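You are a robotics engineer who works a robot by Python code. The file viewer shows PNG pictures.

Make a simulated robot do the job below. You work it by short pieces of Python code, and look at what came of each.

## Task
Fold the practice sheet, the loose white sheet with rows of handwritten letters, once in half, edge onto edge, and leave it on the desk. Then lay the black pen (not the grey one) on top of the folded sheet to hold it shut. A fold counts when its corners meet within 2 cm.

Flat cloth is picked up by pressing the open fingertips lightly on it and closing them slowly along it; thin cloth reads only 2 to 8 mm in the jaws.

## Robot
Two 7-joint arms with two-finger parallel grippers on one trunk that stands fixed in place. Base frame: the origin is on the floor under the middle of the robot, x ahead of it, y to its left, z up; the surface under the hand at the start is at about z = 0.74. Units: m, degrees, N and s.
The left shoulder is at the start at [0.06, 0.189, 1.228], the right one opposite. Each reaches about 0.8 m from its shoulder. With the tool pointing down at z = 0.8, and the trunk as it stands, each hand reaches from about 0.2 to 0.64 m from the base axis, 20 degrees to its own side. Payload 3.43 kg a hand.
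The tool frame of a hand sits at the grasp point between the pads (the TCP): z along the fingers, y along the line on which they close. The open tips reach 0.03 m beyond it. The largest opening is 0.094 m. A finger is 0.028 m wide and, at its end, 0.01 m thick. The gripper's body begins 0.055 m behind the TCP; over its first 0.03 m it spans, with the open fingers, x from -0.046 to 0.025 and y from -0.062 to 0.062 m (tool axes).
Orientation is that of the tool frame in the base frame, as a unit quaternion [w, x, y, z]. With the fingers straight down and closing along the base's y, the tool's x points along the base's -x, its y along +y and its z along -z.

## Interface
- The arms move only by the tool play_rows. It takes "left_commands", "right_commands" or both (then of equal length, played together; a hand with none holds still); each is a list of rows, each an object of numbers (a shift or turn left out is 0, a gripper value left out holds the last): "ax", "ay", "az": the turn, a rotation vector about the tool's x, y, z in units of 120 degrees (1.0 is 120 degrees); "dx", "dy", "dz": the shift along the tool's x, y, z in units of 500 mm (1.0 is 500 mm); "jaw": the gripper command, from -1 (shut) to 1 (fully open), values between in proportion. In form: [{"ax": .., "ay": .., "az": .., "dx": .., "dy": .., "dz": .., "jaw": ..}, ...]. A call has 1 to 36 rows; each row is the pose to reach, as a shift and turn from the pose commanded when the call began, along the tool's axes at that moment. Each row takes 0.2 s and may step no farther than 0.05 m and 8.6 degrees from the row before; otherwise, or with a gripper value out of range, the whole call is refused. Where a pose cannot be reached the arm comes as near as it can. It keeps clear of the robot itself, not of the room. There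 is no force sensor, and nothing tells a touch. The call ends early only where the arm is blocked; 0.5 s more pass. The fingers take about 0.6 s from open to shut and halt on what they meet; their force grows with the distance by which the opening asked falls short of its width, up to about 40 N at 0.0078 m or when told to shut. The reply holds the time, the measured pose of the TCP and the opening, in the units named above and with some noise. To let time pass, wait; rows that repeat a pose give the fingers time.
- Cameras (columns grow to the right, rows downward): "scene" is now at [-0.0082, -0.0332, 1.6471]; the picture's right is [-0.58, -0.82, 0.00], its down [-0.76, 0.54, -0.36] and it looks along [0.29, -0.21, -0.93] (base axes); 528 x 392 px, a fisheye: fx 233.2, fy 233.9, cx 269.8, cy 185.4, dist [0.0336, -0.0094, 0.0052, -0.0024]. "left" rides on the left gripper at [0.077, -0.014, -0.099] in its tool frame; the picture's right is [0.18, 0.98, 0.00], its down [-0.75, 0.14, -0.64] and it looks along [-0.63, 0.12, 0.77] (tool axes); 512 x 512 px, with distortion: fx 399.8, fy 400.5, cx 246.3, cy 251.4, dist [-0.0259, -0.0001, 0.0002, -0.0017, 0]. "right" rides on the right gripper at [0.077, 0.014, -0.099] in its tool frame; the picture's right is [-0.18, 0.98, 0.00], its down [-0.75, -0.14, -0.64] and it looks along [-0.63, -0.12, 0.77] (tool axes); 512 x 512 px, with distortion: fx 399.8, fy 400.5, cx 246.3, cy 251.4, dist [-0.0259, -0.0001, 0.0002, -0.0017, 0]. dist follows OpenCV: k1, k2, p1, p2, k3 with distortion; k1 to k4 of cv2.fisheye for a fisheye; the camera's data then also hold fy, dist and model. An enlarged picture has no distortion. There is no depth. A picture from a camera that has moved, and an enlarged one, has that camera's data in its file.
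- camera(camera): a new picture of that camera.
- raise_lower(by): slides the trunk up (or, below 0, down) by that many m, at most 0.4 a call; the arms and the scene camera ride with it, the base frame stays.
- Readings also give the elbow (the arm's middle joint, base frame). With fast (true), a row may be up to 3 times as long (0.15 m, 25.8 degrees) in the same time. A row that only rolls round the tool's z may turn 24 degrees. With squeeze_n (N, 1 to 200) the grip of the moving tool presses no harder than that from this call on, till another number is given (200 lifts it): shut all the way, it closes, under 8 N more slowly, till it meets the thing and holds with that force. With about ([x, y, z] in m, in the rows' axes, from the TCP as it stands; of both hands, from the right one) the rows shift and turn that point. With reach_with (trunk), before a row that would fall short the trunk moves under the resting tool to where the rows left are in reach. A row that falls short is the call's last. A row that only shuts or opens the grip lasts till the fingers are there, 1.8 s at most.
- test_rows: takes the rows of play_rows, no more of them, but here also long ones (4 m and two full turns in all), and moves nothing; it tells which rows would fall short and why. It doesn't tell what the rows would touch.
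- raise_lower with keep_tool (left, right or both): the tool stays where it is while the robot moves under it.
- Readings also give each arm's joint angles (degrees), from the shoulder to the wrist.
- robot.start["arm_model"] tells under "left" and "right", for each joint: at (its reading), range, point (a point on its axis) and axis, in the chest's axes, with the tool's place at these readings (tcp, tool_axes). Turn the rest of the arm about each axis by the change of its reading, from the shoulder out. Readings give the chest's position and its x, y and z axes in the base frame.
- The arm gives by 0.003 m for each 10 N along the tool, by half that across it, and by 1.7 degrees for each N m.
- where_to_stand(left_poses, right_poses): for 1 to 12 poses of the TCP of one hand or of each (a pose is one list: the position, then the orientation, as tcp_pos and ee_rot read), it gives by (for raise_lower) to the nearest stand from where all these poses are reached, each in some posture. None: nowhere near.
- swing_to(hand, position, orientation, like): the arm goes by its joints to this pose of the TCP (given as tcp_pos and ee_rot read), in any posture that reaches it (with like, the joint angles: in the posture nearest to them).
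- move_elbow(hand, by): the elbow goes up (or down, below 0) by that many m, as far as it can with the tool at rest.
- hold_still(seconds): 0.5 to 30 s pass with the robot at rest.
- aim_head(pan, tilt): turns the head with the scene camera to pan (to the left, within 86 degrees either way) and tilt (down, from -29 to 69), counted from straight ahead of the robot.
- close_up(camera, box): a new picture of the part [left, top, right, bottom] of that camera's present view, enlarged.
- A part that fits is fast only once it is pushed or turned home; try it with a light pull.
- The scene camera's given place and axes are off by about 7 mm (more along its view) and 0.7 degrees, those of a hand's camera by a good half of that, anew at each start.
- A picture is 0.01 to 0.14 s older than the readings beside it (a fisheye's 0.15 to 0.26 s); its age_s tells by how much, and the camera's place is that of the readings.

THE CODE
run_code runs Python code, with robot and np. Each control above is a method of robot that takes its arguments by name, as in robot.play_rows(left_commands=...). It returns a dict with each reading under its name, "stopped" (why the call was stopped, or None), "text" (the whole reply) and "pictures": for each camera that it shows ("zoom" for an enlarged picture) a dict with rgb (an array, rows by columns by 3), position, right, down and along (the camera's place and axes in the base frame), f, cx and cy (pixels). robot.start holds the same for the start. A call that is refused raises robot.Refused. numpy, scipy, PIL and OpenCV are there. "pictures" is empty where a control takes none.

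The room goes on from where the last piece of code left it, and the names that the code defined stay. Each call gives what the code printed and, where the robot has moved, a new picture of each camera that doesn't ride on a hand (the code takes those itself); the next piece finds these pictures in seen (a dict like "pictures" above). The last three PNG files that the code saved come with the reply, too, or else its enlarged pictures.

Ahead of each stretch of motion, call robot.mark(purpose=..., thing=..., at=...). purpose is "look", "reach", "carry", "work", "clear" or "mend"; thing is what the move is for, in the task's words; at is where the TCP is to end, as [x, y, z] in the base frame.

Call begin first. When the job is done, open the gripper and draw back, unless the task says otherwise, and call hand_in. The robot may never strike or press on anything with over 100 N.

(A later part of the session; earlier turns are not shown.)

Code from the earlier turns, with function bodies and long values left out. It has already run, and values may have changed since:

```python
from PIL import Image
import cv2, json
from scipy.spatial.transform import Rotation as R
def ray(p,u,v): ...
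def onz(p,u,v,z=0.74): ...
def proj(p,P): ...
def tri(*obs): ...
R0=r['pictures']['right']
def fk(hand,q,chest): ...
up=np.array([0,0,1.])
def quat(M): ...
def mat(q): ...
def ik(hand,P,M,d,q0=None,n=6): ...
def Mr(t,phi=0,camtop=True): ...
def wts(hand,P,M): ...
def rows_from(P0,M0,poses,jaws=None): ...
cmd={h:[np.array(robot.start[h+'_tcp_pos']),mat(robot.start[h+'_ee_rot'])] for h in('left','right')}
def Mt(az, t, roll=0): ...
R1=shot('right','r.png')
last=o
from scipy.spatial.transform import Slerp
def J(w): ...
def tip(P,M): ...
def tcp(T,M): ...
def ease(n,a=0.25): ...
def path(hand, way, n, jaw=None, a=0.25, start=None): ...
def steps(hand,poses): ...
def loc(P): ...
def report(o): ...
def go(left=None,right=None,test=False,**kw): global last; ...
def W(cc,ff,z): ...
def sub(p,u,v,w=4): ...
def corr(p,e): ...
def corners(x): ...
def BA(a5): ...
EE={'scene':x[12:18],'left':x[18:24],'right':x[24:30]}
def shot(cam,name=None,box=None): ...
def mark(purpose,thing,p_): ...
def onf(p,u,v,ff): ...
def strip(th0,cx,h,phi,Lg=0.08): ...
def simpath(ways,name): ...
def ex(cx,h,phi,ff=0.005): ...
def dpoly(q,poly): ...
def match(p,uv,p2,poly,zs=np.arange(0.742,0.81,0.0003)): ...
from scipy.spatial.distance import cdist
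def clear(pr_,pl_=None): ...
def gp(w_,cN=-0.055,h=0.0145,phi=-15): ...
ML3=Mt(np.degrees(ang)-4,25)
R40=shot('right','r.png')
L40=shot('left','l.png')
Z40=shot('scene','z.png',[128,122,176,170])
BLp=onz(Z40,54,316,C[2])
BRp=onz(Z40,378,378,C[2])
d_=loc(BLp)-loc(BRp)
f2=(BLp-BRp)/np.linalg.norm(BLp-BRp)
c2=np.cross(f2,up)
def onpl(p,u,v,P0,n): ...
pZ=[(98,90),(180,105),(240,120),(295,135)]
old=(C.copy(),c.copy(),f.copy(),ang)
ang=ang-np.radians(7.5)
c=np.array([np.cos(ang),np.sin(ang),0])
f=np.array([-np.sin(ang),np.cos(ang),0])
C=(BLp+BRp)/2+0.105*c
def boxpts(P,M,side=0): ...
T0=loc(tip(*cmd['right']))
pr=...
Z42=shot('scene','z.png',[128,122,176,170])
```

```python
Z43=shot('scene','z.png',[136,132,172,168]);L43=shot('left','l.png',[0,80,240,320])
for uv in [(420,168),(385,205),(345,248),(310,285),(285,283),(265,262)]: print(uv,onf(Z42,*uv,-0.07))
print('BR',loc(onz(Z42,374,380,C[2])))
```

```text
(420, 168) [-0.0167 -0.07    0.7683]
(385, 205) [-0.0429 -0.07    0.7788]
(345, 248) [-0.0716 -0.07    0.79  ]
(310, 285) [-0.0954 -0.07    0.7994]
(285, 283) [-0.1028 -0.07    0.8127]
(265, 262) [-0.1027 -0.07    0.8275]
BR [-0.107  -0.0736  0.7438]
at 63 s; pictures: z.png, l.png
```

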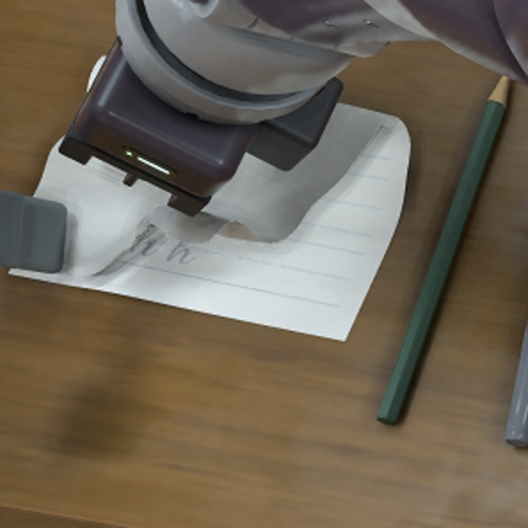

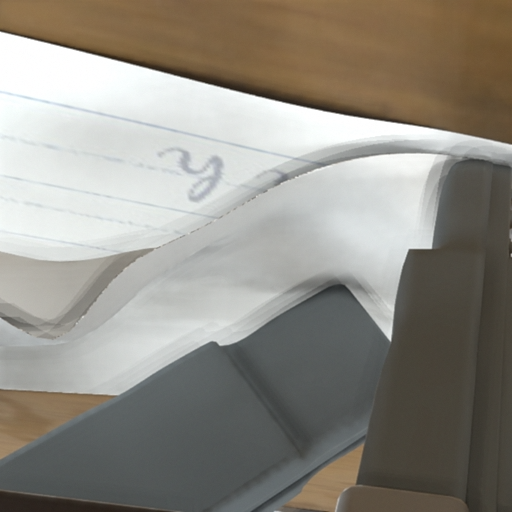

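```python
R0c=corr(R0,EE['right']);R1c=corr(R1,EE['right'])
zp=0.7475
cap=onz(R0c,145,172,zp);rear=onz(R0c,276,56,zp);print(cap,rear,onz(R1c,288,109,zp),np.linalg.norm(cap-rear))
pc=(cap+rear)/2;pd=(cap-rear)/np.linalg.norm(cap-rear);paz=np.degrees(np.arctan2(pd[1],pd[0]));print(pc,paz)
TP=28
MP=Mt(paz,TP)
hov=pc-0.05*MP[:,2]
Mmid=Slerp([0,1],R.from_matrix([Mr(45,0),MP]))(0.3).as_matrix()
pr=path('right',[(W(-0.043,0.035,0.778),Mr(45,0)),(W(-0.04,-0.07,0.835),Mmid),(hov,MP)],20,jaw=J(0.04))
print([loc(tip(*p_)).round(3).tolist() for p_ in pr[0]])
print(clear(pr));go(right=pr,test=True)
MQ=Mt(np.degrees(ang)+90,TP)
for P,M in[(pc,MP),(W(-0.092,0,0.746),MQ),(W(-0.03,0,0.746),MQ)]:
    e,q=ik('right',tcp(P,M),M,0.213,n=3);print(round(e,1),q.round(0))
```

```text
[ 0.5349 -0.2037  0.7475] [ 0.4654 -0.0832  0.7475] [ 0.4669 -0.0833  0.7475] 0.1390664117351225
[ 0.5002 -0.1434  0.7475] -60.01315669584586
[[-0.043, 0.046, 0.75], [-0.043, 0.044, 0.759], [-0.043, 0.038, 0.772], [-0.043, 0.028, 0.786], [-0.043, 0.009, 0.803], [-0.043, -0.019, 0.819], [-0.042, -0.047, 0.831], [-0.04, -0.071, 0.835], [-0.037, -0.092, 0.835], [-0.033, -0.113, 0.835], [-0.029, -0.134, 0.834], [-0.025, -0.154, 0.832], [-0.02, -0.174, 0.829], [-0.015, -0.192, 0.824], [-0.01, -0.21, 0.818], [-0.004, -0.226, 0.81], [0.001, -0.237, 0.803], [0.005, -0.245, 0.797], [0.007, -0.25, 0.793], [0.008, -0.252, 0.792]]
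[0.016, 0.017, 0.023, 0.027, 0.028, 0.043, 0.063, 0.086, 0.106, 0.115, 0.12, 0.124, 0.132, 0.145, 0.156, 0.17, 0.182, 0.191, 0.196, 0.198]
right max step (np.float64(0.030925688882233328), np.float64(7.453345145195098))
every row is in reach
0.0 [-20.  22.  59.  63. -45.  41. 117.]
0.0 [-27.  54.  26.  51.  20.  23. -33.]
0.0 [-21.  61.  20.  45.  22.  29. -39.]
at 63 s; pictures: scene
```

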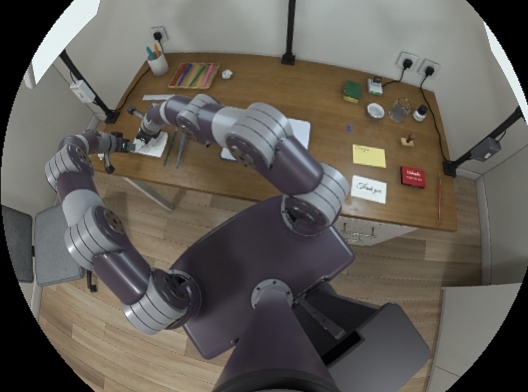

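```python
robot.mark(purpose='reach',thing='black pen',at=[round(float(v),4) for v in tcp(pc,MP)])
o=go(right=pr)
R44=shot('right','r.png');L44=shot('left','l.png');Z44=shot('scene','z.png',[128,118,178,168])
```

```text
left tip(c,f,z) [-0.0877  0.0671  0.747 ] meas-cmd mm [0.6 0.9 2.5] rot [-0.03 -0.19 -0.01] w 0.0043 [4.9, 57.4, 14.9, 59.7, 33.1, 35.0, -73.1]
right tip(c,f,z) [ 0.008  -0.2524  0.7917] meas-cmd mm [-0.5 -0.5  0.1] rot [-0.28  0.25  0.08] w 0.039 [-23.5, 19.6, 47.2, 75.8, -43.3, 43.0, 117.3]
stopped None t 67.8 chest [0.001, 0.0013, 1.0154]
["right joints allow a turn about the tool's z of: [60.0, -300.0]"]
at 68 s; pictures: scene, r.png, l.png, z.png
```

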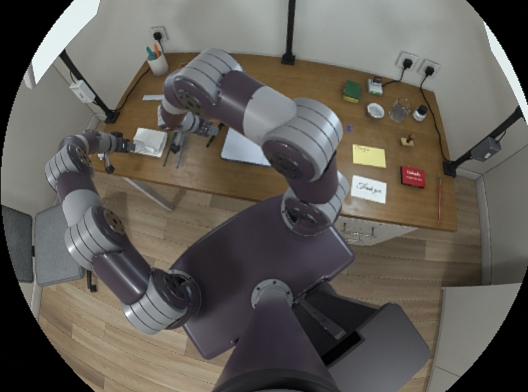

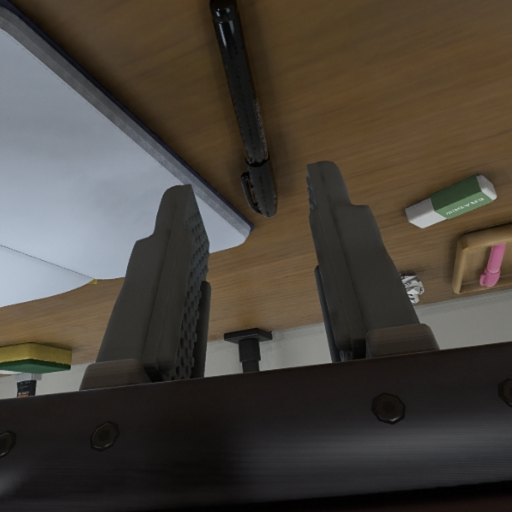

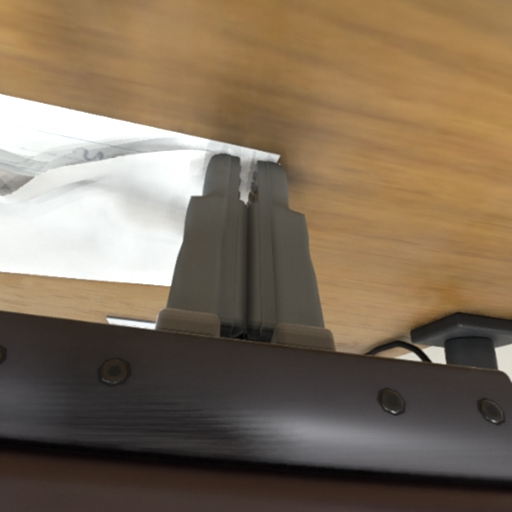

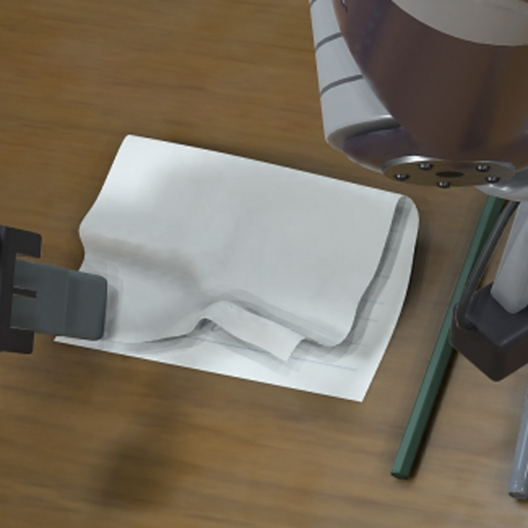

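```python
for uv in [(128,134),(100,195),(80,232),(84,255),(78,272)]: print(uv,onf(Z44,*uv,0.0735))
for uv in [(403,196),(419,212),(418,245),(395,320),(385,250),(360,300),(348,340),(330,346),(305,338),(288,360)]: print(uv,onf(Z44,*uv,-0.072))
print('BR',loc(onz(Z44,363,401,C[2])),'BL',loc(onz(Z44,54,340,C[2])))
for uv in [(224,10),(235,70),(248,130),(259,165),(268,205)]:
    P=onz(R44,*uv,0.7485);print(uv,P,round((P-pc)@pd,4),round((P-pc)@np.cross(up,pd),4))
Z45=shot('scene','z.png',[131,126,171,166]);R45=shot('right','r.png',[190,100,320,230])
```

```text
(128, 134) [-0.0051  0.0735  0.7616]
(100, 195) [-0.0375  0.0735  0.7594]
(80, 232) [-0.0578  0.0735  0.7596]
(84, 255) [-0.0648  0.0735  0.7518]
(78, 272) [-0.073   0.0735  0.7503]
(403, 196) [-0.0187 -0.072   0.7738]
(419, 212) [-0.0171 -0.072   0.7594]
(418, 245) [-0.0289 -0.072   0.7505]
(395, 320) [-0.0647 -0.072   0.7438]
(385, 250) [-0.0446 -0.072   0.7698]
(360, 300) [-0.0715 -0.072   0.7711]
(348, 340) [-0.0896 -0.072   0.7674]
(330, 346) [-0.098  -0.072   0.7764]
(305, 338) [-0.104  -0.072   0.7927]
(288, 360) [-0.1169 -0.072   0.7965]
BR [-0.1064 -0.0738  0.7438] BL [-0.1051  0.0742  0.7438]
(224, 10) [ 0.4681 -0.0847  0.7485] -0.0669 0.0016
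(235, 70) [ 0.4794 -0.1065  0.7485] -0.0424 0.0004
(248, 130) [ 0.4962 -0.1371  0.7485] -0.0075 -0.0003
(259, 165) [ 0.5115 -0.1613  0.7485] 0.0211 0.0009
(268, 205) [ 0.5331 -0.1994  0.7485] 0.0649 0.0005
at 68 s; pictures: z.png, r.png
```

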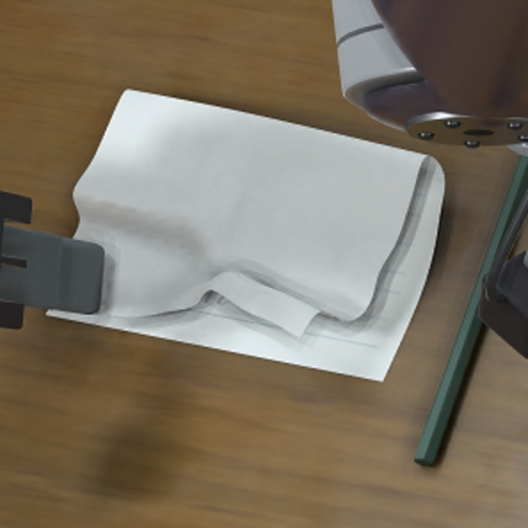

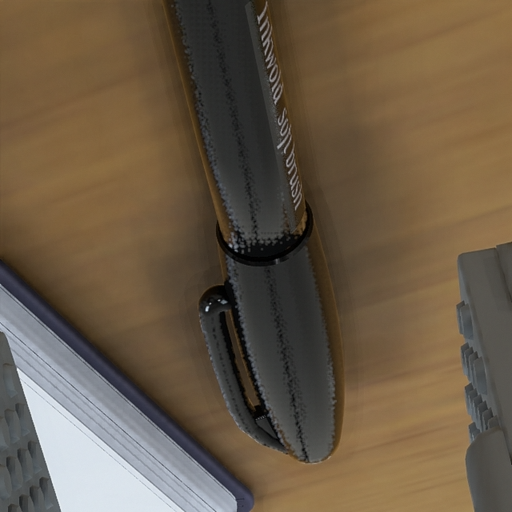

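```python
side=np.cross(up,pd)
G=pc+0.006*pd+0.0004*side;G[2]=0.748
a1=path('right',[(G,MP)],6,jaw=J(0.03))
pr=(a1[0]+[a1[0][-1]]*2,a1[1]+[J(0.015),-1])
go(right=pr,test=True)
mark('reach','black pen',pr)
o=go(right=pr,squeeze_n=20)
R46=shot('right','r.png');Z46=shot('scene','z.png',[190,110,240,160])
```

```text
right max step (np.float64(0.011286055605656334), np.float64(3.789356254563692e-15))
every row is in reach
left tip(c,f,z) [-0.0877  0.0671  0.747 ] meas-cmd mm [0.6 0.9 2.5] rot [-0.03 -0.19 -0.01] w 0.0043 [4.9, 57.4, 14.9, 59.7, 33.1, 35.0, -73.1]
right tip(c,f,z) [ 0.0364 -0.2592  0.7495] meas-cmd mm [-0.9 -0.5  1.5] rot [-0.16  0.41 -0.1 ] w 0.0095 [-19.3, 25.9, 49.3, 71.4, -47.7, 38.5, 118.8]
stopped None t 70.7 chest [0.0011, 0.0012, 1.0154]
["right joints allow a turn about the tool's z of: [60.0, -300.0]"]
at 71 s; pictures: scene, r.png, z.png
```

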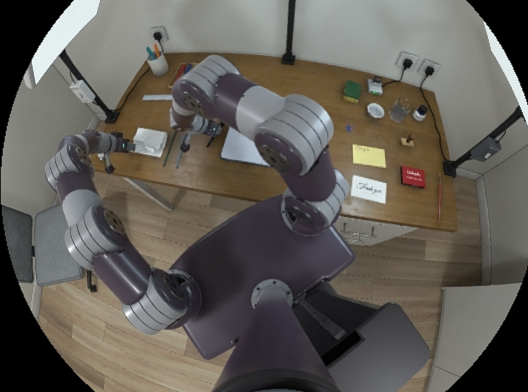

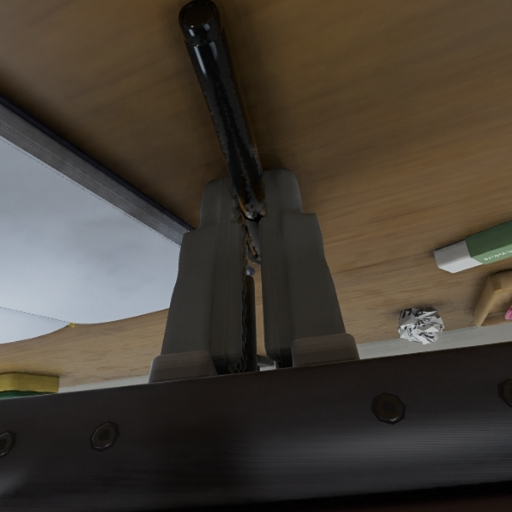

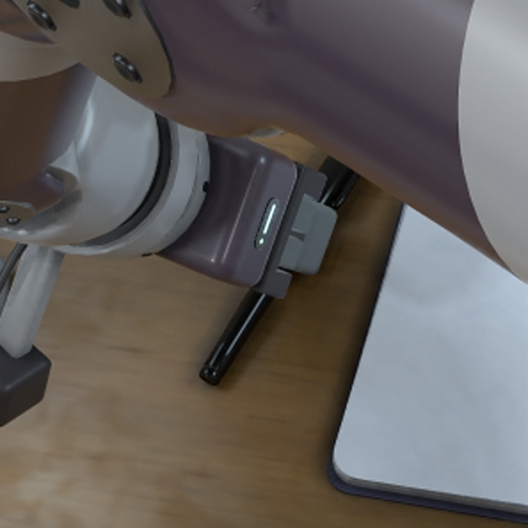

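```python
rearp=onz(R46,196,8,0.7485);print('rear along',(rearp-tip(*cmd['right']))@pd,(rearp-tip(*cmd['right']))@side)
MQ=Mt(np.degrees(ang)+90,TP)
FT=0.003
Mm1=Slerp([0,1],R.from_matrix([MP,MQ]))(0.12).as_matrix();Mm2=Slerp([0,1],R.from_matrix([MP,MQ]))(0.9).as_matrix()
G0=tip(*cmd['right'])
pr=path('right',[(G0+0.035*up+0.01*f,Mm1),(W(-0.036,FT-0.02,0.808),Mm2),(W(-0.04,FT,0.785),MQ)],20)
print([loc(tip(*p_)).round(3).tolist() for p_ in pr[0]])
print(clear(pr));go(right=pr,test=True)
MLc=Mt(np.degrees(ang),27)
for fl in (0.06,0.066):
    PL=(tcp(W(-0.002,fl,0.7445),MLc),MLc)
    print(fl,clear(([(tcp(W(cc_,FT,0.752),MQ),MQ) for cc_ in(-0.04,-0.06,-0.09)],),PL), ik('left',*PL,0.213,n=2))
def o2n(cc_,ff_): return loc(np.array([old[0][0],old[0][1],0.747])+cc_*old[1]+ff_*old[2])
print('pencil',o2n(0.0136,-0.1006),o2n(-0.1557,-0.0905))
```

```text
rear along -0.07592869941687484 0.0003703186556132758
[[0.037, -0.258, 0.75], [0.037, -0.256, 0.757], [0.037, -0.254, 0.769], [0.037, -0.249, 0.781], [0.036, -0.242, 0.786], [0.033, -0.229, 0.79], [0.028, -0.212, 0.794], [0.022, -0.192, 0.797], [0.014, -0.171, 0.8], [0.006, -0.147, 0.802], [-0.002, -0.123, 0.804], [-0.011, -0.099, 0.806], [-0.018, -0.076, 0.807], [-0.026, -0.054, 0.807], [-0.032, -0.034, 0.808], [-0.036, -0.019, 0.808], [-0.038, -0.009, 0.802], [-0.039, -0.002, 0.793], [-0.04, 0.002, 0.787], [-0.04, 0.003, 0.785]]
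[0.203, 0.208, 0.215, 0.219, 0.218, 0.212, 0.202, 0.186, 0.167, 0.145, 0.122, 0.101, 0.082, 0.065, 0.053, 0.042, 0.036, 0.027, 0.022, 0.02]
right max step (np.float64(0.024121326287750863), np.float64(6.901044830290245))
every row is in reach
0.06 [0.009, 0.009, 0.009] (np.float64(0.00026437041837064476), array([ -1.2192,  78.4388,  -0.7982,  40.1537,  26.7508,  45.8476,
       -61.315 ]))
0.066 [0.015, 0.015, 0.015] (np.float64(0.0003239246988771186), array([ -0.8007,  80.8588,  -2.4717,  37.4667,  26.0657,  47.7516,
       -60.5901]))
pencil [ 0.0317 -0.0924  0.747 ] [-0.1375 -0.1045  0.747 ]
at 71 s; pictures: scene
```

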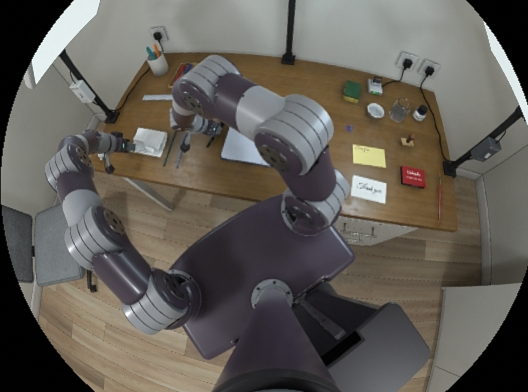

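```python
robot.mark(purpose='carry',thing='black pen',at=[round(float(v),4) for v in tcp(W(-0.09,FT,0.75),MQ)])
o=go(right=pr)
R47=shot('right','r.png');L47=shot('left','l.png');Z47=shot('scene','z.png',[125,115,180,170])
```

```text
left tip(c,f,z) [-0.0878  0.0671  0.7471] meas-cmd mm [0.6 1.  2.6] rot [-0.03 -0.19 -0.01] w 0.0043 [4.9, 57.2, 15.0, 59.8, 33.2, 34.9, -73.2]
right tip(c,f,z) [-0.0413  0.0041  0.7863] meas-cmd mm [-0.1  1.7  1.3] rot [-0.04 -0.06 -0.07] w 0.0095 [-22.0, 59.2, 8.0, 58.8, 20.5, 29.1, -37.2]
stopped None t 75.1 chest [0.001, 0.0006, 1.0143]
["right joints allow a turn about the tool's z of: [210.0, -130.0]"]
at 75 s; pictures: scene, r.png, l.png, z.png
```

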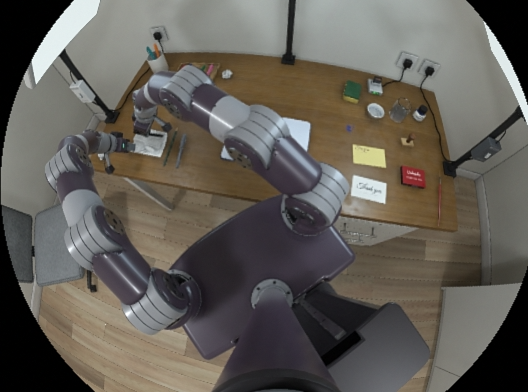

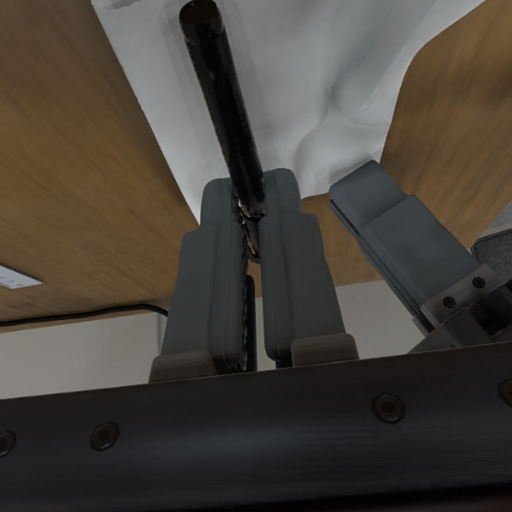

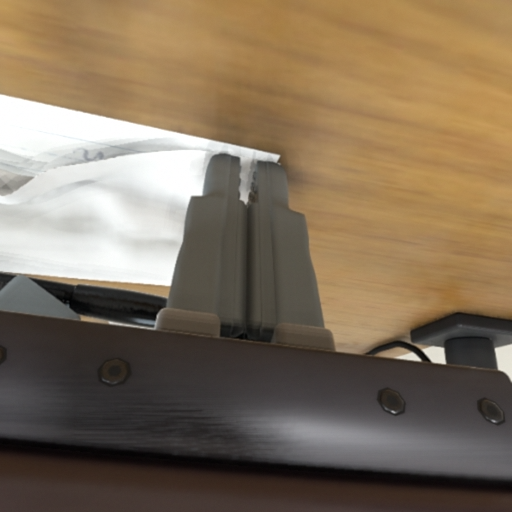

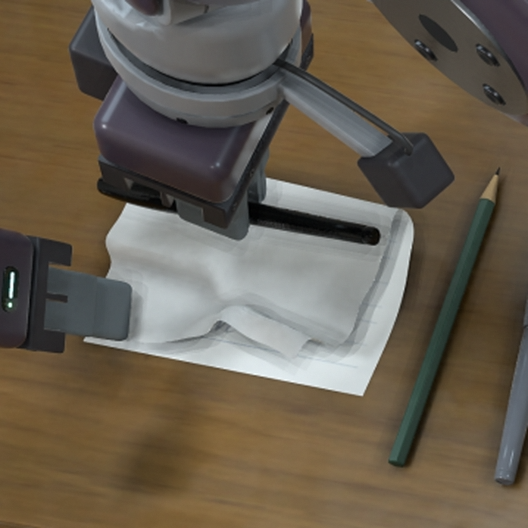

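```python
pr=path('right',[(W(-0.04,FT,0.7495),MQ)],7)
print(clear(pr))
mark('carry','black pen',pr)
o=go(right=pr)
R48=shot('right','r.png');L48=shot('left','l.png');Z48=shot('scene','z.png',[130,122,176,168])
```

```text
[0.019, 0.016, 0.015, 0.016, 0.015, 0.016, 0.016]
left tip(c,f,z) [-0.0878  0.0671  0.7471] meas-cmd mm [0.6 1.  2.6] rot [-0.03 -0.19 -0.01] w 0.0043 [4.9, 57.3, 15.0, 59.8, 33.2, 34.9, -73.2]
right tip(c,f,z) [-0.0414  0.0009  0.7508] meas-cmd mm [-2.5 -0.4  1.3] rot [-0.04 -0.06 -0.07] w 0.0095 [-21.9, 62.8, 9.4, 56.9, 22.6, 26.2, -39.7]
stopped None t 77.1 chest [0.0009, 0.0006, 1.0143]
["right joints allow a turn about the tool's z of: [210.0, -130.0]"]
at 77 s; pictures: scene, r.png, l.png, z.png
```

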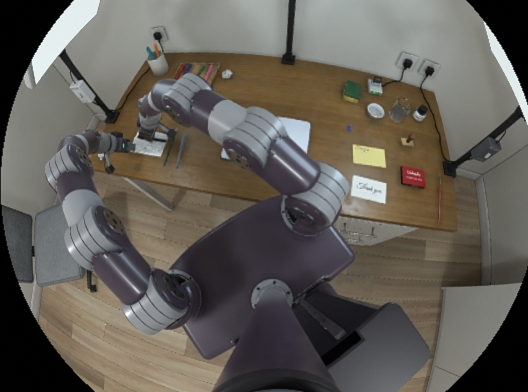

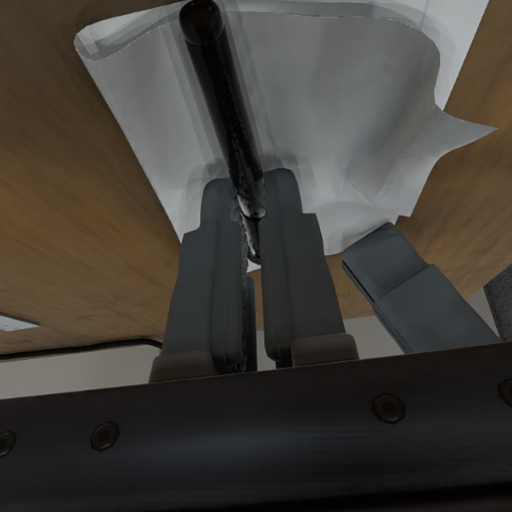

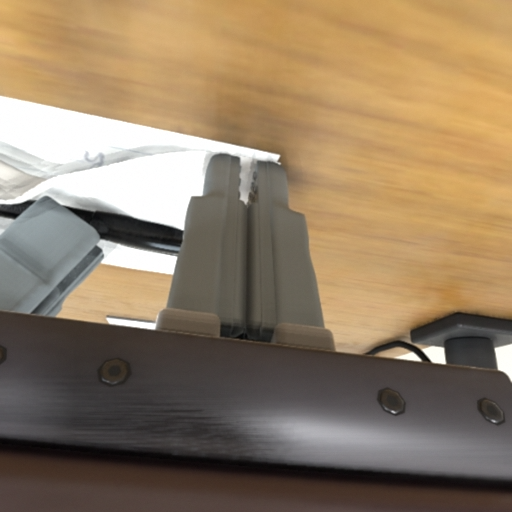

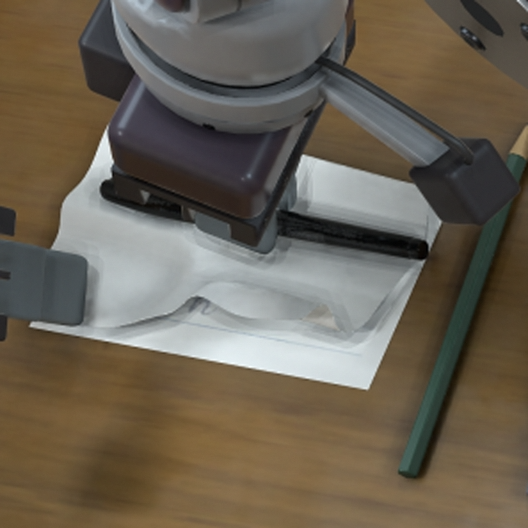

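```python
print('crease',loc(onz(R48,76,48,0.748)),loc(onz(R48,180,240,0.747)),loc(onz(L48,175,274,0.748)))
pl=path('left',[(W(-0.078,0.069,0.770),ML3),(W(-0.04,0.069,0.786),MLc),(W(-0.006,0.065,0.772),MLc),(W(-0.003,0.064,0.7445),MLc)],13)
print([round(float(cdist(boxpts(*p_,-1),boxpts(*cmd['right'],1)).min()),3) for p_ in pl[0]])
go(left=pl,test=True)
mark('work','practice sheet',pl)
o=go(left=pl)
R49=shot('right','r.png');L49=shot('left','l.png');Z49=shot('scene','z.png',[130,122,176,168])
```

```text
crease [-0.0127 -0.0717  0.748 ] [-0.0018  0.0342  0.747 ] [0.0154 0.0483 0.748 ]
[0.015, 0.015, 0.017, 0.019, 0.02, 0.02, 0.018, 0.016, 0.014, 0.013, 0.013, 0.013, 0.013]
left max step (np.float64(0.016130844731932433), np.float64(1.3341464911605432))
every row is in reach
left tip(c,f,z) [-0.0027  0.0645  0.7479] meas-cmd mm [0.5 0.3 3.4] rot [-0.28 -0.07  0.04] w 0.0042 [-0.9, 77.1, 2.2, 36.9, 26.5, 47.3, -60.9]
right tip(c,f,z) [-0.0412  0.0005  0.7511] meas-cmd mm [-2.7 -0.8  1.6] rot [ 0.03 -0.15 -0.18] w 0.0095 [-21.9, 62.7, 9.5, 57.0, 22.7, 26.1, -39.8]
stopped None t 80.2 chest [0.0009, 0.0004, 1.0144]
["left joints allow a turn about the tool's z of: [110.0, -230.0]"]
at 80 s; pictures: scene, r.png, l.png, z.png
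```

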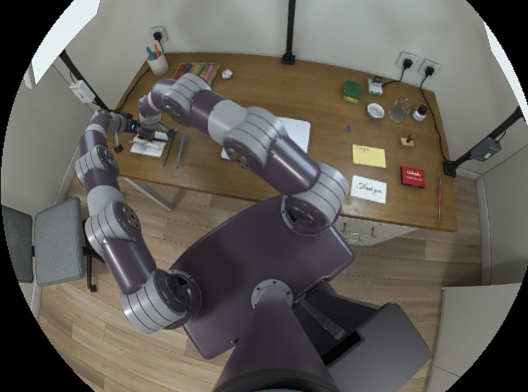

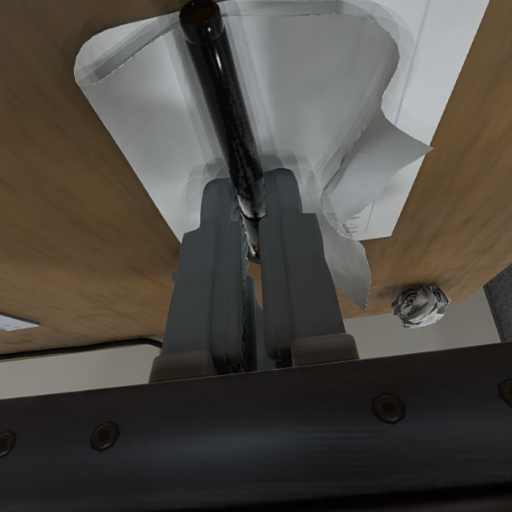

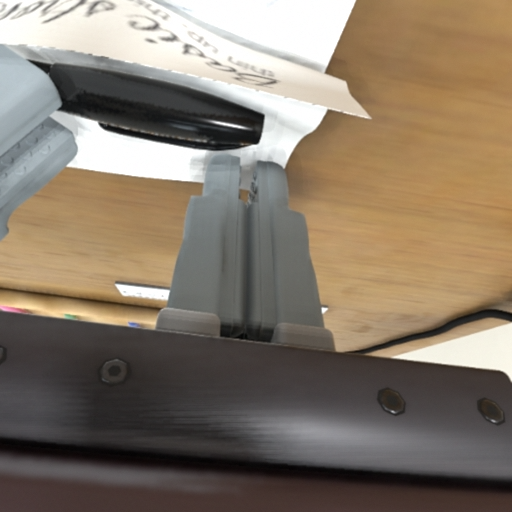

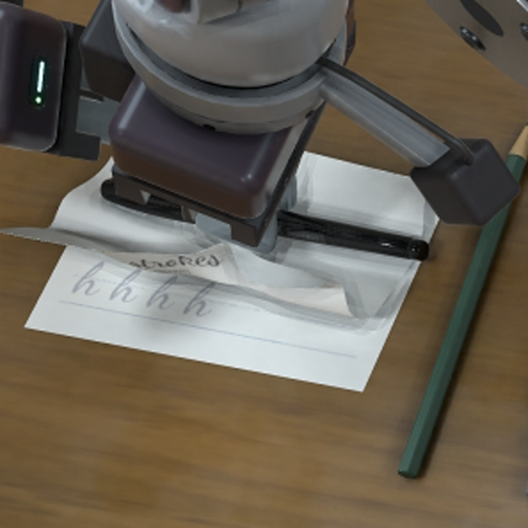

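```python
pr=path('right',[(W(-0.044,FT,0.7545),MQ),(W(-0.065,FT,0.7545),MQ),(W(-0.084,FT,0.7535),MQ)],12,a=0.15)
print(clear(pr));go(right=pr,test=True)
mark('work','practice sheet',pr)
o=go(right=pr)
R50=shot('right','r.png');L50=shot('left','l.png');Z50=shot('scene','z.png',[130,122,178,170])
```

```text
[0.013, 0.013, 0.013, 0.013, 0.013, 0.013, 0.013, 0.013, 0.013, 0.013, 0.013, 0.013]
right max step (np.float64(0.004921168401286967), np.float64(5.528185670258708e-15))
every row is in reach
left tip(c,f,z) [-0.0029  0.0648  0.7479] meas-cmd mm [0.6 0.6 3.4] rot [-0.24  0.03  0.03] w 0.0043 [-0.8, 77.3, 2.0, 36.6, 26.5, 47.5, -60.8]
right tip(c,f,z) [-0.0839 -0.0001  0.7552] meas-cmd mm [-2.3 -2.1  1.6] rot [-0.04 -0.27 -0.26] w 0.0095 [-26.4, 58.3, 11.6, 62.4, 21.2, 21.8, -34.9]
stopped None t 83.3 chest [0.0008, 0.0005, 1.0143]
["right joints allow a turn about the tool's z of: [160.0, -140.0]"]
at 83 s; pictures: scene, r.png, l.png, z.png
```

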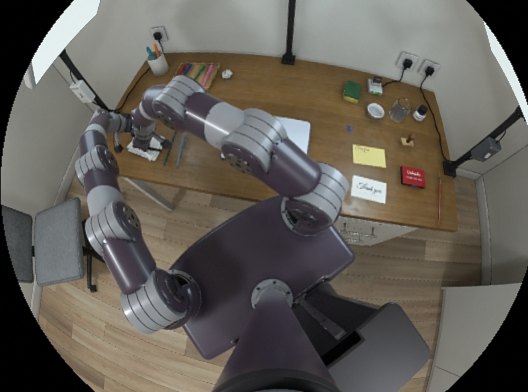

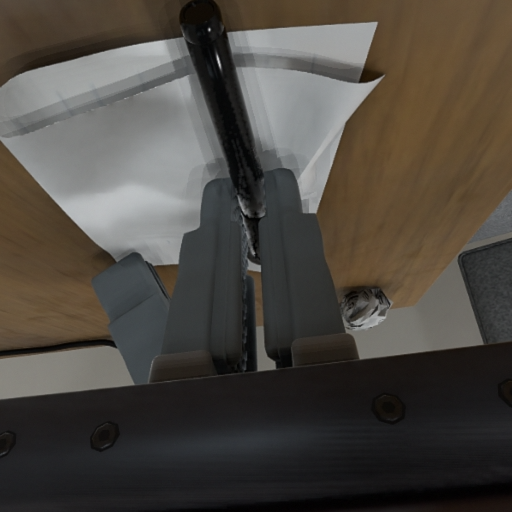

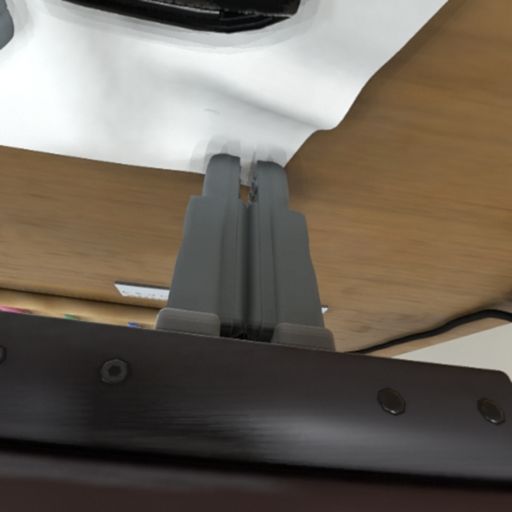

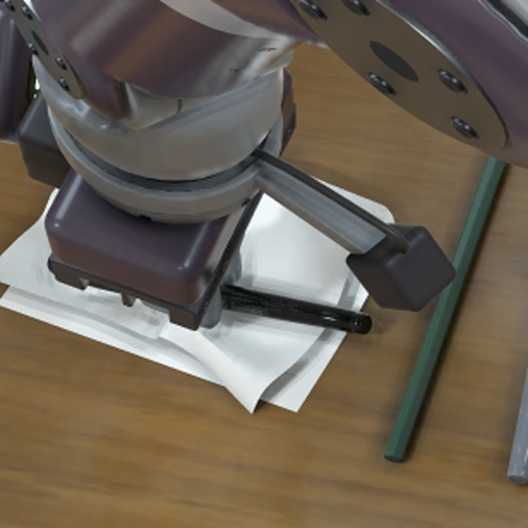

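```python
Z51=shot('scene','z.png',[118,126,166,174])
P,e=tri((R50,377,22),(Z50,298,412));print('BR',loc(P),np.round(e,4),loc(onz(R50,377,22,C[2])),loc(onz(Z50,298,412,C[2])))
P,e=tri((R50,384,74),(Z50,254,414));print('TR',loc(P),np.round(e,4))
R51=shot('right','r.png',[230,0,430,200])
```

```text
BR [-0.1248 -0.0553  0.7427] [0.0006 0.0006] [-0.1245 -0.0555  0.7438] [-0.1255 -0.0567  0.7438]
TR [-0.1292 -0.0375  0.7426] [0.0007 0.0007]
at 83 s; pictures: z.png, r.png
```

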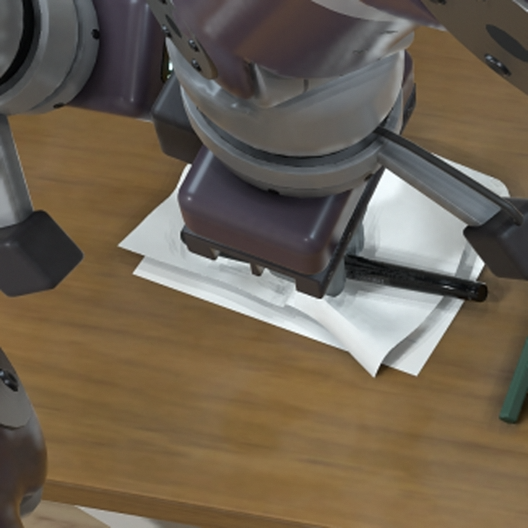

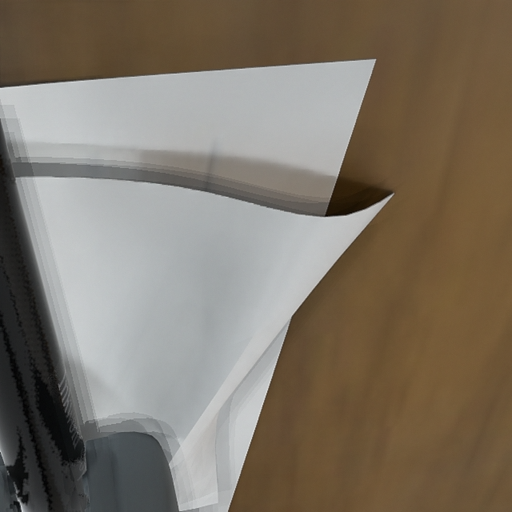

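```python
BLp=onz(Z51,133,273,C[2]);BRp=onz(Z51,417,376,C[2]);print(loc(BLp),loc(BRp),np.linalg.norm(BLp-BRp))
f2=(BLp-BRp)/np.linalg.norm(BLp-BRp);c2=np.cross(f2,up);print('rot',np.degrees(np.arctan2(f2@c,f2@f)))
def loc2(P): return np.array([(P-BRp)@c2,(P-BRp)@f2,P[2]])
for z_ in (0.744,0.75,0.756,0.762): print('TL',loc2(onz(Z51,117,246,z_)))
print('TR',loc2(onz(Z51,374,377,0.7438)))
pZ=[(117,246),(170,268),(230,288),(285,307),(293,290),(320,305),(345,340),(374,377)]
for uv in [(394,193),(340,255),(290,318),(250,380),(222,425),(217,505),(180,510)]:
    r_=[(dpoly(proj(Z51,onz(R51,*uv,z_)),pZ),z_) for z_ in np.arange(0.74,0.79,0.0003)];e,z_=min(r_);print(uv,loc2(onz(R51,*uv,z_)),round(e,1))
print('left edge (L cam)',[loc2(onz(L50,*uv,0.748)).round(4) for uv in [(447,1),(375,75),(335,128),(315,132),(285,165)]])
print('flap right edge',[loc2(onz(R50,*uv,z_)).round(4) for uv,z_ in [((2,137),0.755),((100,107),0.752),((190,76),0.748),((240,68),0.748),((300,72),0.748),((355,83),0.745)]])
print('base right edge',[loc2(onz(R50,*uv,z_)).round(4) for uv,z_ in [((2,88),0.75),((30,70),0.746),((100,53),0.7438),((180,38),0.7438),((300,26),0.7438)]])
print('pen ends',loc2(tip(*cmd['right'])-0.076*f),loc2(tip(*cmd['right'])+0.063*f))
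Z52=shot('scene','z.png',[134,143,158,167]);R52=shot('right','r.png',[0,20,260,280])
```

```text
[-0.1021  0.09    0.7438] [-0.1252 -0.0558  0.7438] 0.14758646358700192
rot 8.99805741342303
TL [0.0092 0.1625 0.744 ]
TL [0.0075 0.1565 0.75  ]
TL [0.0057 0.1506 0.756 ]
TL [0.004  0.1446 0.762 ]
TR [-0.0071  0.0174  0.7438]
(394, 193) [-0.007   0.0178  0.7433] 0.1
(340, 255) [-0.0026  0.0256  0.7445] 0.3
(290, 318) [0.0019 0.0341 0.7463] 0.1
(250, 380) [0.0063 0.0415 0.7499] 0.3
(222, 425) [0.0097 0.0465 0.7532] 0.0
(217, 505) [0.0081 0.0639 0.7556] 0.0
(180, 510) [0.0139 0.0635 0.7562] 0.0
left edge (L cam) [array([0.0167, 0.1552, 0.748 ]), array([0.0388, 0.153 , 0.748 ]), array([0.0603, 0.1538, 0.748 ]), array([0.0644, 0.1493, 0.748 ]), array([0.0839, 0.1478, 0.748 ])]
flap right edge [array([0.1005, 0.0184, 0.755 ]), array([0.0724, 0.0135, 0.752 ]), array([0.048 , 0.0093, 0.748 ]), array([0.0351, 0.0078, 0.748 ]), array([0.0193, 0.0105, 0.748 ]), array([0.0021, 0.0187, 0.745 ])]
base right edge [array([0.0946, 0.0065, 0.75  ]), array([0.0875, 0.0053, 0.746 ]), array([0.0696, 0.0038, 0.7438]), array([0.0493, 0.0013, 0.7438]), array([0.0198, 0.0002, 0.7438])]
pen ends [ 0.0434 -0.0106  0.7535] [0.0217 0.1267 0.7535]
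at 83 s; pictures: z.png, r.png
```

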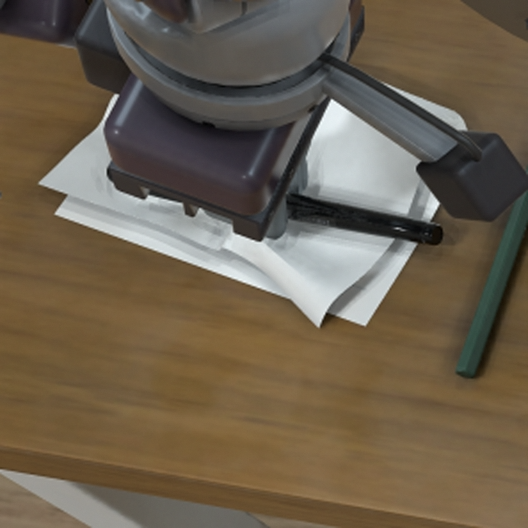

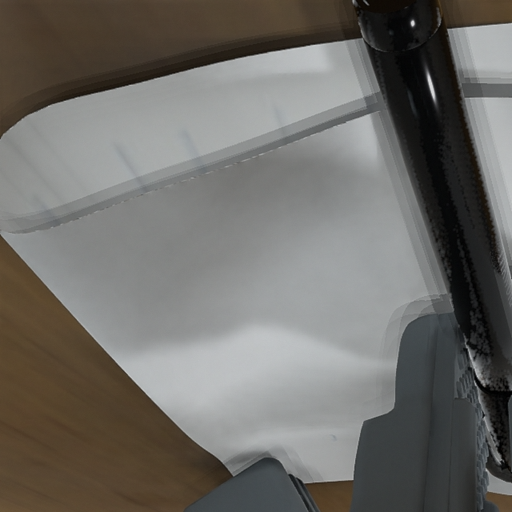

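```python
R53=shot('right','r.png',[280,130,370,220]);Z53=shot('scene','z.png',[138,148,152,162])
for p_,n in((R53,'r.png'),(Z53,'z.png')):
    im=p_['rgb'].astype(float);lo,hi=np.percentile(im,(25,99.5));Image.fromarray(np.clip((im-lo)/(hi-lo)*255,0,255).astype(np.uint8)).resize((800,800),Image.BICUBIC).save(n)
im=Z45['rgb'][230:370,150:370].astype(float);Image.fromarray(np.clip((im-100)*2,0,255).astype(np.uint8)).resize((880,560),Image.BICUBIC).save('z2.png')
```

```text
at 83 s; pictures: r.png, z.png, z2.png
```

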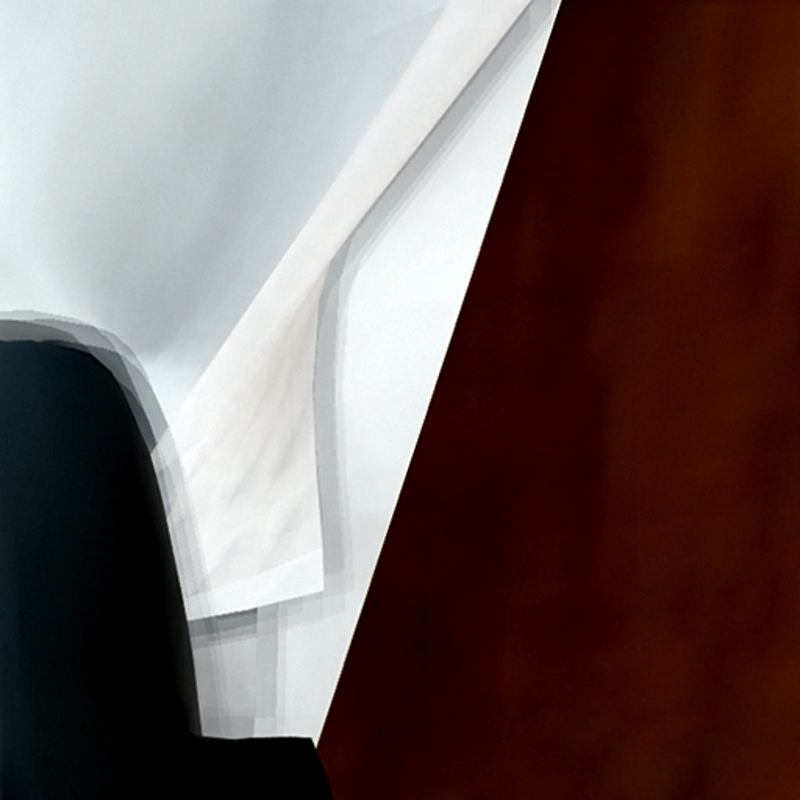

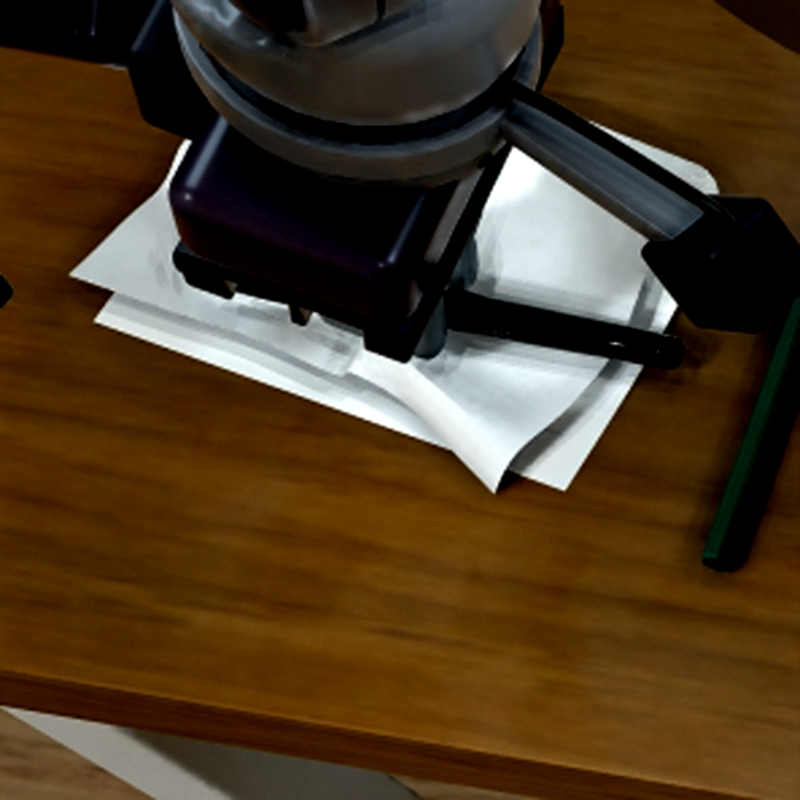

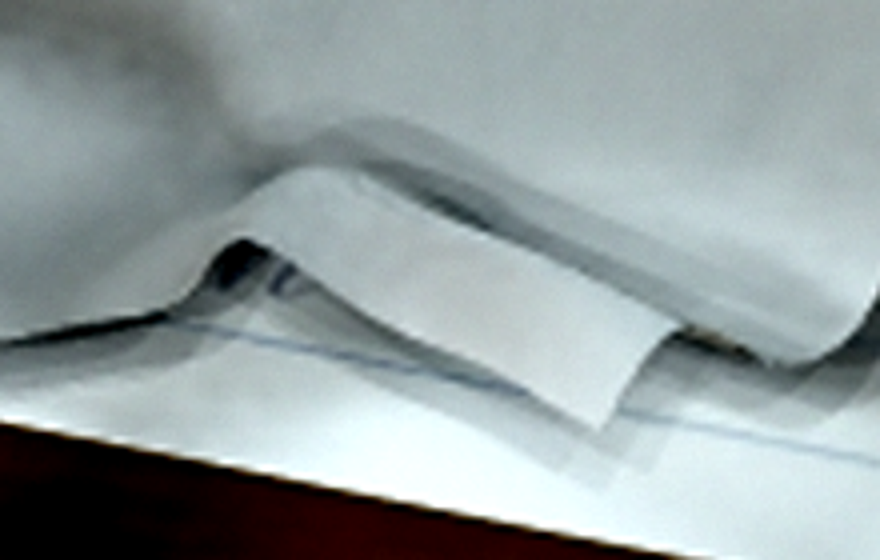

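```python
ang=ang-np.radians(9.0);c=np.array([np.cos(ang),np.sin(ang),0]);f=np.array([-np.sin(ang),np.cos(ang),0])
C=(BLp+BRp)/2+0.1055*c+0.001*f;C[2]=0.7438
print(loc(tip(*cmd['right'])),loc(tip(*cmd['left'])))
MQ0=MQ;MQ=Mt(np.degrees(ang)+90,TP)
Mh=Slerp([0,1],R.from_matrix([MQ0,MQ]))(0.4).as_matrix()
pr=path('right',[(W(-0.077,-0.003,0.7645),Mh),(W(-0.089,0.009,0.7645),MQ),(W(-0.0895,0.002,0.7485),MQ)],12,a=0.15)
print([loc(tip(*p_)).round(4).tolist() for p_ in pr[0]])
print(clear(pr));go(right=pr,test=True)
```

```text
[-0.074  -0.0103  0.7535] [-0.0035  0.0626  0.7445]
[[-0.0741, -0.0096, 0.7551], [-0.0747, -0.0073, 0.7597], [-0.076, -0.0046, 0.7637], [-0.078, -0.0018, 0.7645], [-0.0815, 0.0019, 0.7645], [-0.0855, 0.0057, 0.7645], [-0.0884, 0.0084, 0.7645], [-0.089, 0.0089, 0.7642], [-0.0895, 0.0079, 0.7612], [-0.0898, 0.0058, 0.7558], [-0.0897, 0.0031, 0.7504], [-0.0895, 0.002, 0.7485]]
[0.012, 0.012, 0.012, 0.011, 0.01, 0.009, 0.007, 0.007, 0.006, 0.006, 0.006, 0.006]
right max step (np.float64(0.006077802921202281), np.float64(1.3374889640678447))
every row is in reach
at 83 s; pictures: scene
```

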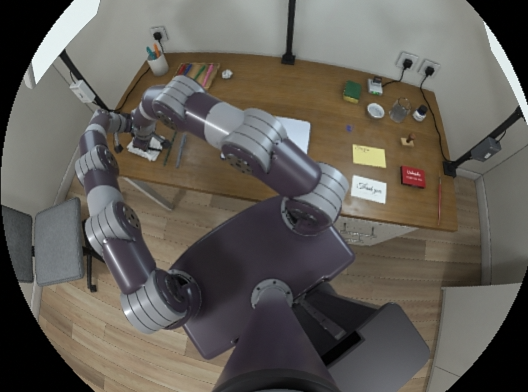

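```python
for k in (6,8,11):
    A=boxpts(*pr[0][k],1);B=boxpts(*cmd['left'],-1);D=cdist(A,B);i,j=np.unravel_index(D.argmin(),D.shape)
    print(D.min().round(4),'right',(pr[0][k][1].T@(A[i]-pr[0][k][0])),'left',cmd['left'][1].T@(B[j]-cmd['left'][0]))
# true extent of the dark box on the right gripper
Pq=np.array([0.0,0,0])
Z54=shot('scene','z.png',[118,110,162,154])
for nm,P_,M_,sd in(('right',np.array(last['right_tcp_pos']),mat(last['right_ee_rot']),1),('left',np.array(last['left_tcp_pos']),mat(last['left_ee_rot']),-1)):
    im=Z54['rgb'].copy() if nm=='right' else im
    for Q in boxpts(P_,M_,sd)[360:426]:
        u,v=proj(Z54,Q);cv2.circle(im,(int(u),int(v)),1,(255,0,0) if sd==1 else (0,255,0),-1)
Image.fromarray(im).save('z.png')
```

```text
0.0074 right [-0.046 -0.02  -0.06 ] left [ 0.0097 -0.0388 -0.1064]
0.0057 right [-0.046  0.04  -0.06 ] left [ 0.068 -0.031 -0.135]
0.0064 right [-0.046 -0.04  -0.06 ] left [ 0.0044 -0.05   -0.085 ]
at 83 s; pictures: z.png
```

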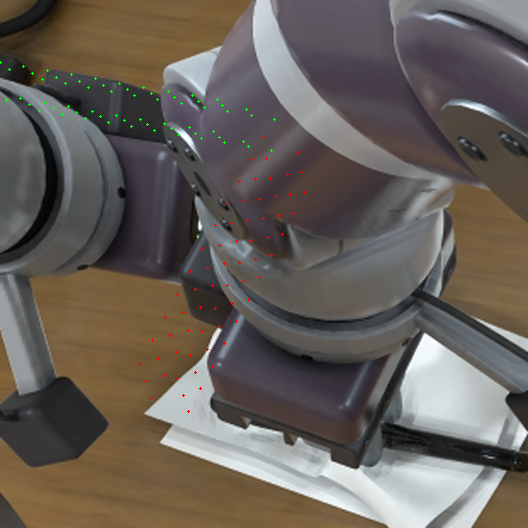

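```python
mark('carry','black pen',pr)
o=go(right=pr)
R55=shot('right','r.png');L55=shot('left','l.png');Z55=shot('scene','z.png',[120,128,166,174])
```

```text
left tip(c,f,z) [-0.0033  0.0636  0.7479] meas-cmd mm [0.9 0.6 3.4] rot [-0.38 -0.03  0.01] w 0.0043 [-0.9, 77.4, 2.0, 36.6, 26.5, 47.5, -60.8]
right tip(c,f,z) [-0.0913  0.0011  0.7495] meas-cmd mm [-1.7  0.9  1. ] rot [0.21 0.05 0.21] w 0.0095 [-30.0, 61.9, 8.8, 60.3, 6.4, 21.1, -10.0]
stopped None t 86.1 chest [0.0008, 0.0006, 1.0143]
["right joints allow a turn about the tool's z of: [140.0, -160.0]"]
at 86 s; pictures: scene, r.png, l.png, z.png
```

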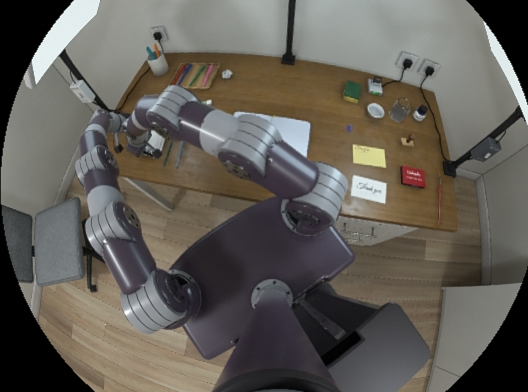

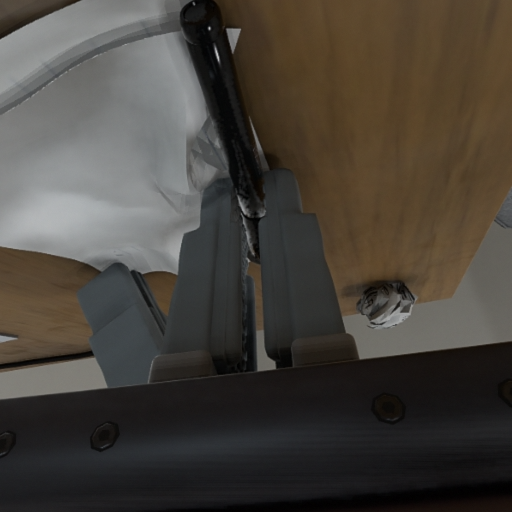

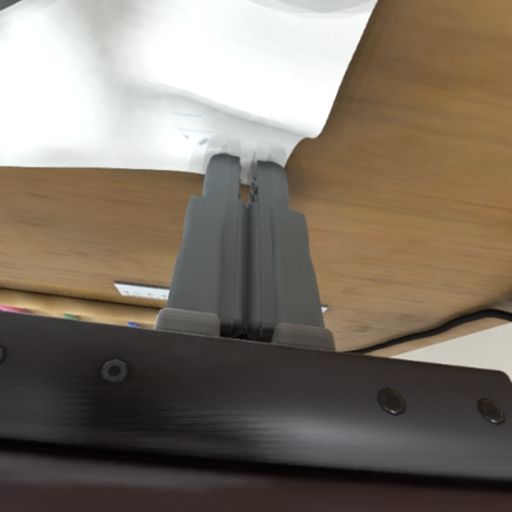

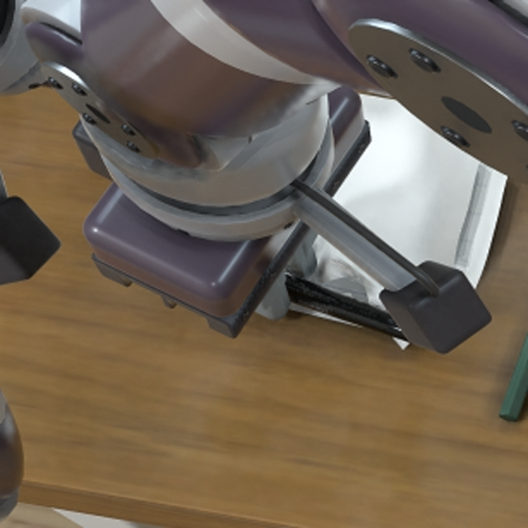

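```python
R56=shot('right','r.png',[130,0,330,200]);Z56=shot('scene','z.png',[142,144,166,168])
print('BR',loc(onz(R55,240,29,C[2])),loc(onz(Z55,404,349,C[2])))
print('near',loc(onz(R55,250,120,C[2])),loc(onz(R55,268,170,C[2])))
print('crease L',[loc(onz(L55,*uv,0.747)).round(4) for uv in [(2,166),(100,166),(200,172),(285,167)]])
print('left edge',[loc(onz(L55,*uv,0.752)).round(4) for uv in [(378,1),(345,75),(320,137),(300,140)]])
```

```text
BR [-0.0996 -0.0641  0.7438] [-0.0979 -0.0665  0.7438]
near [-0.0972 -0.0336  0.7438] [-0.0995 -0.006   0.7438]
crease L [array([ 0.0289, -0.0271,  0.747 ]), array([0.0109, 0.0108, 0.747 ]), array([-0.0022,  0.047 ,  0.747 ]), array([-0.019 ,  0.0742,  0.747 ])]
left edge [array([-0.0854,  0.0659,  0.752 ]), array([-0.0666,  0.0696,  0.752 ]), array([-0.0438,  0.0749,  0.752 ]), array([-0.0401,  0.0702,  0.752 ])]
at 86 s; pictures: r.png, z.png
```

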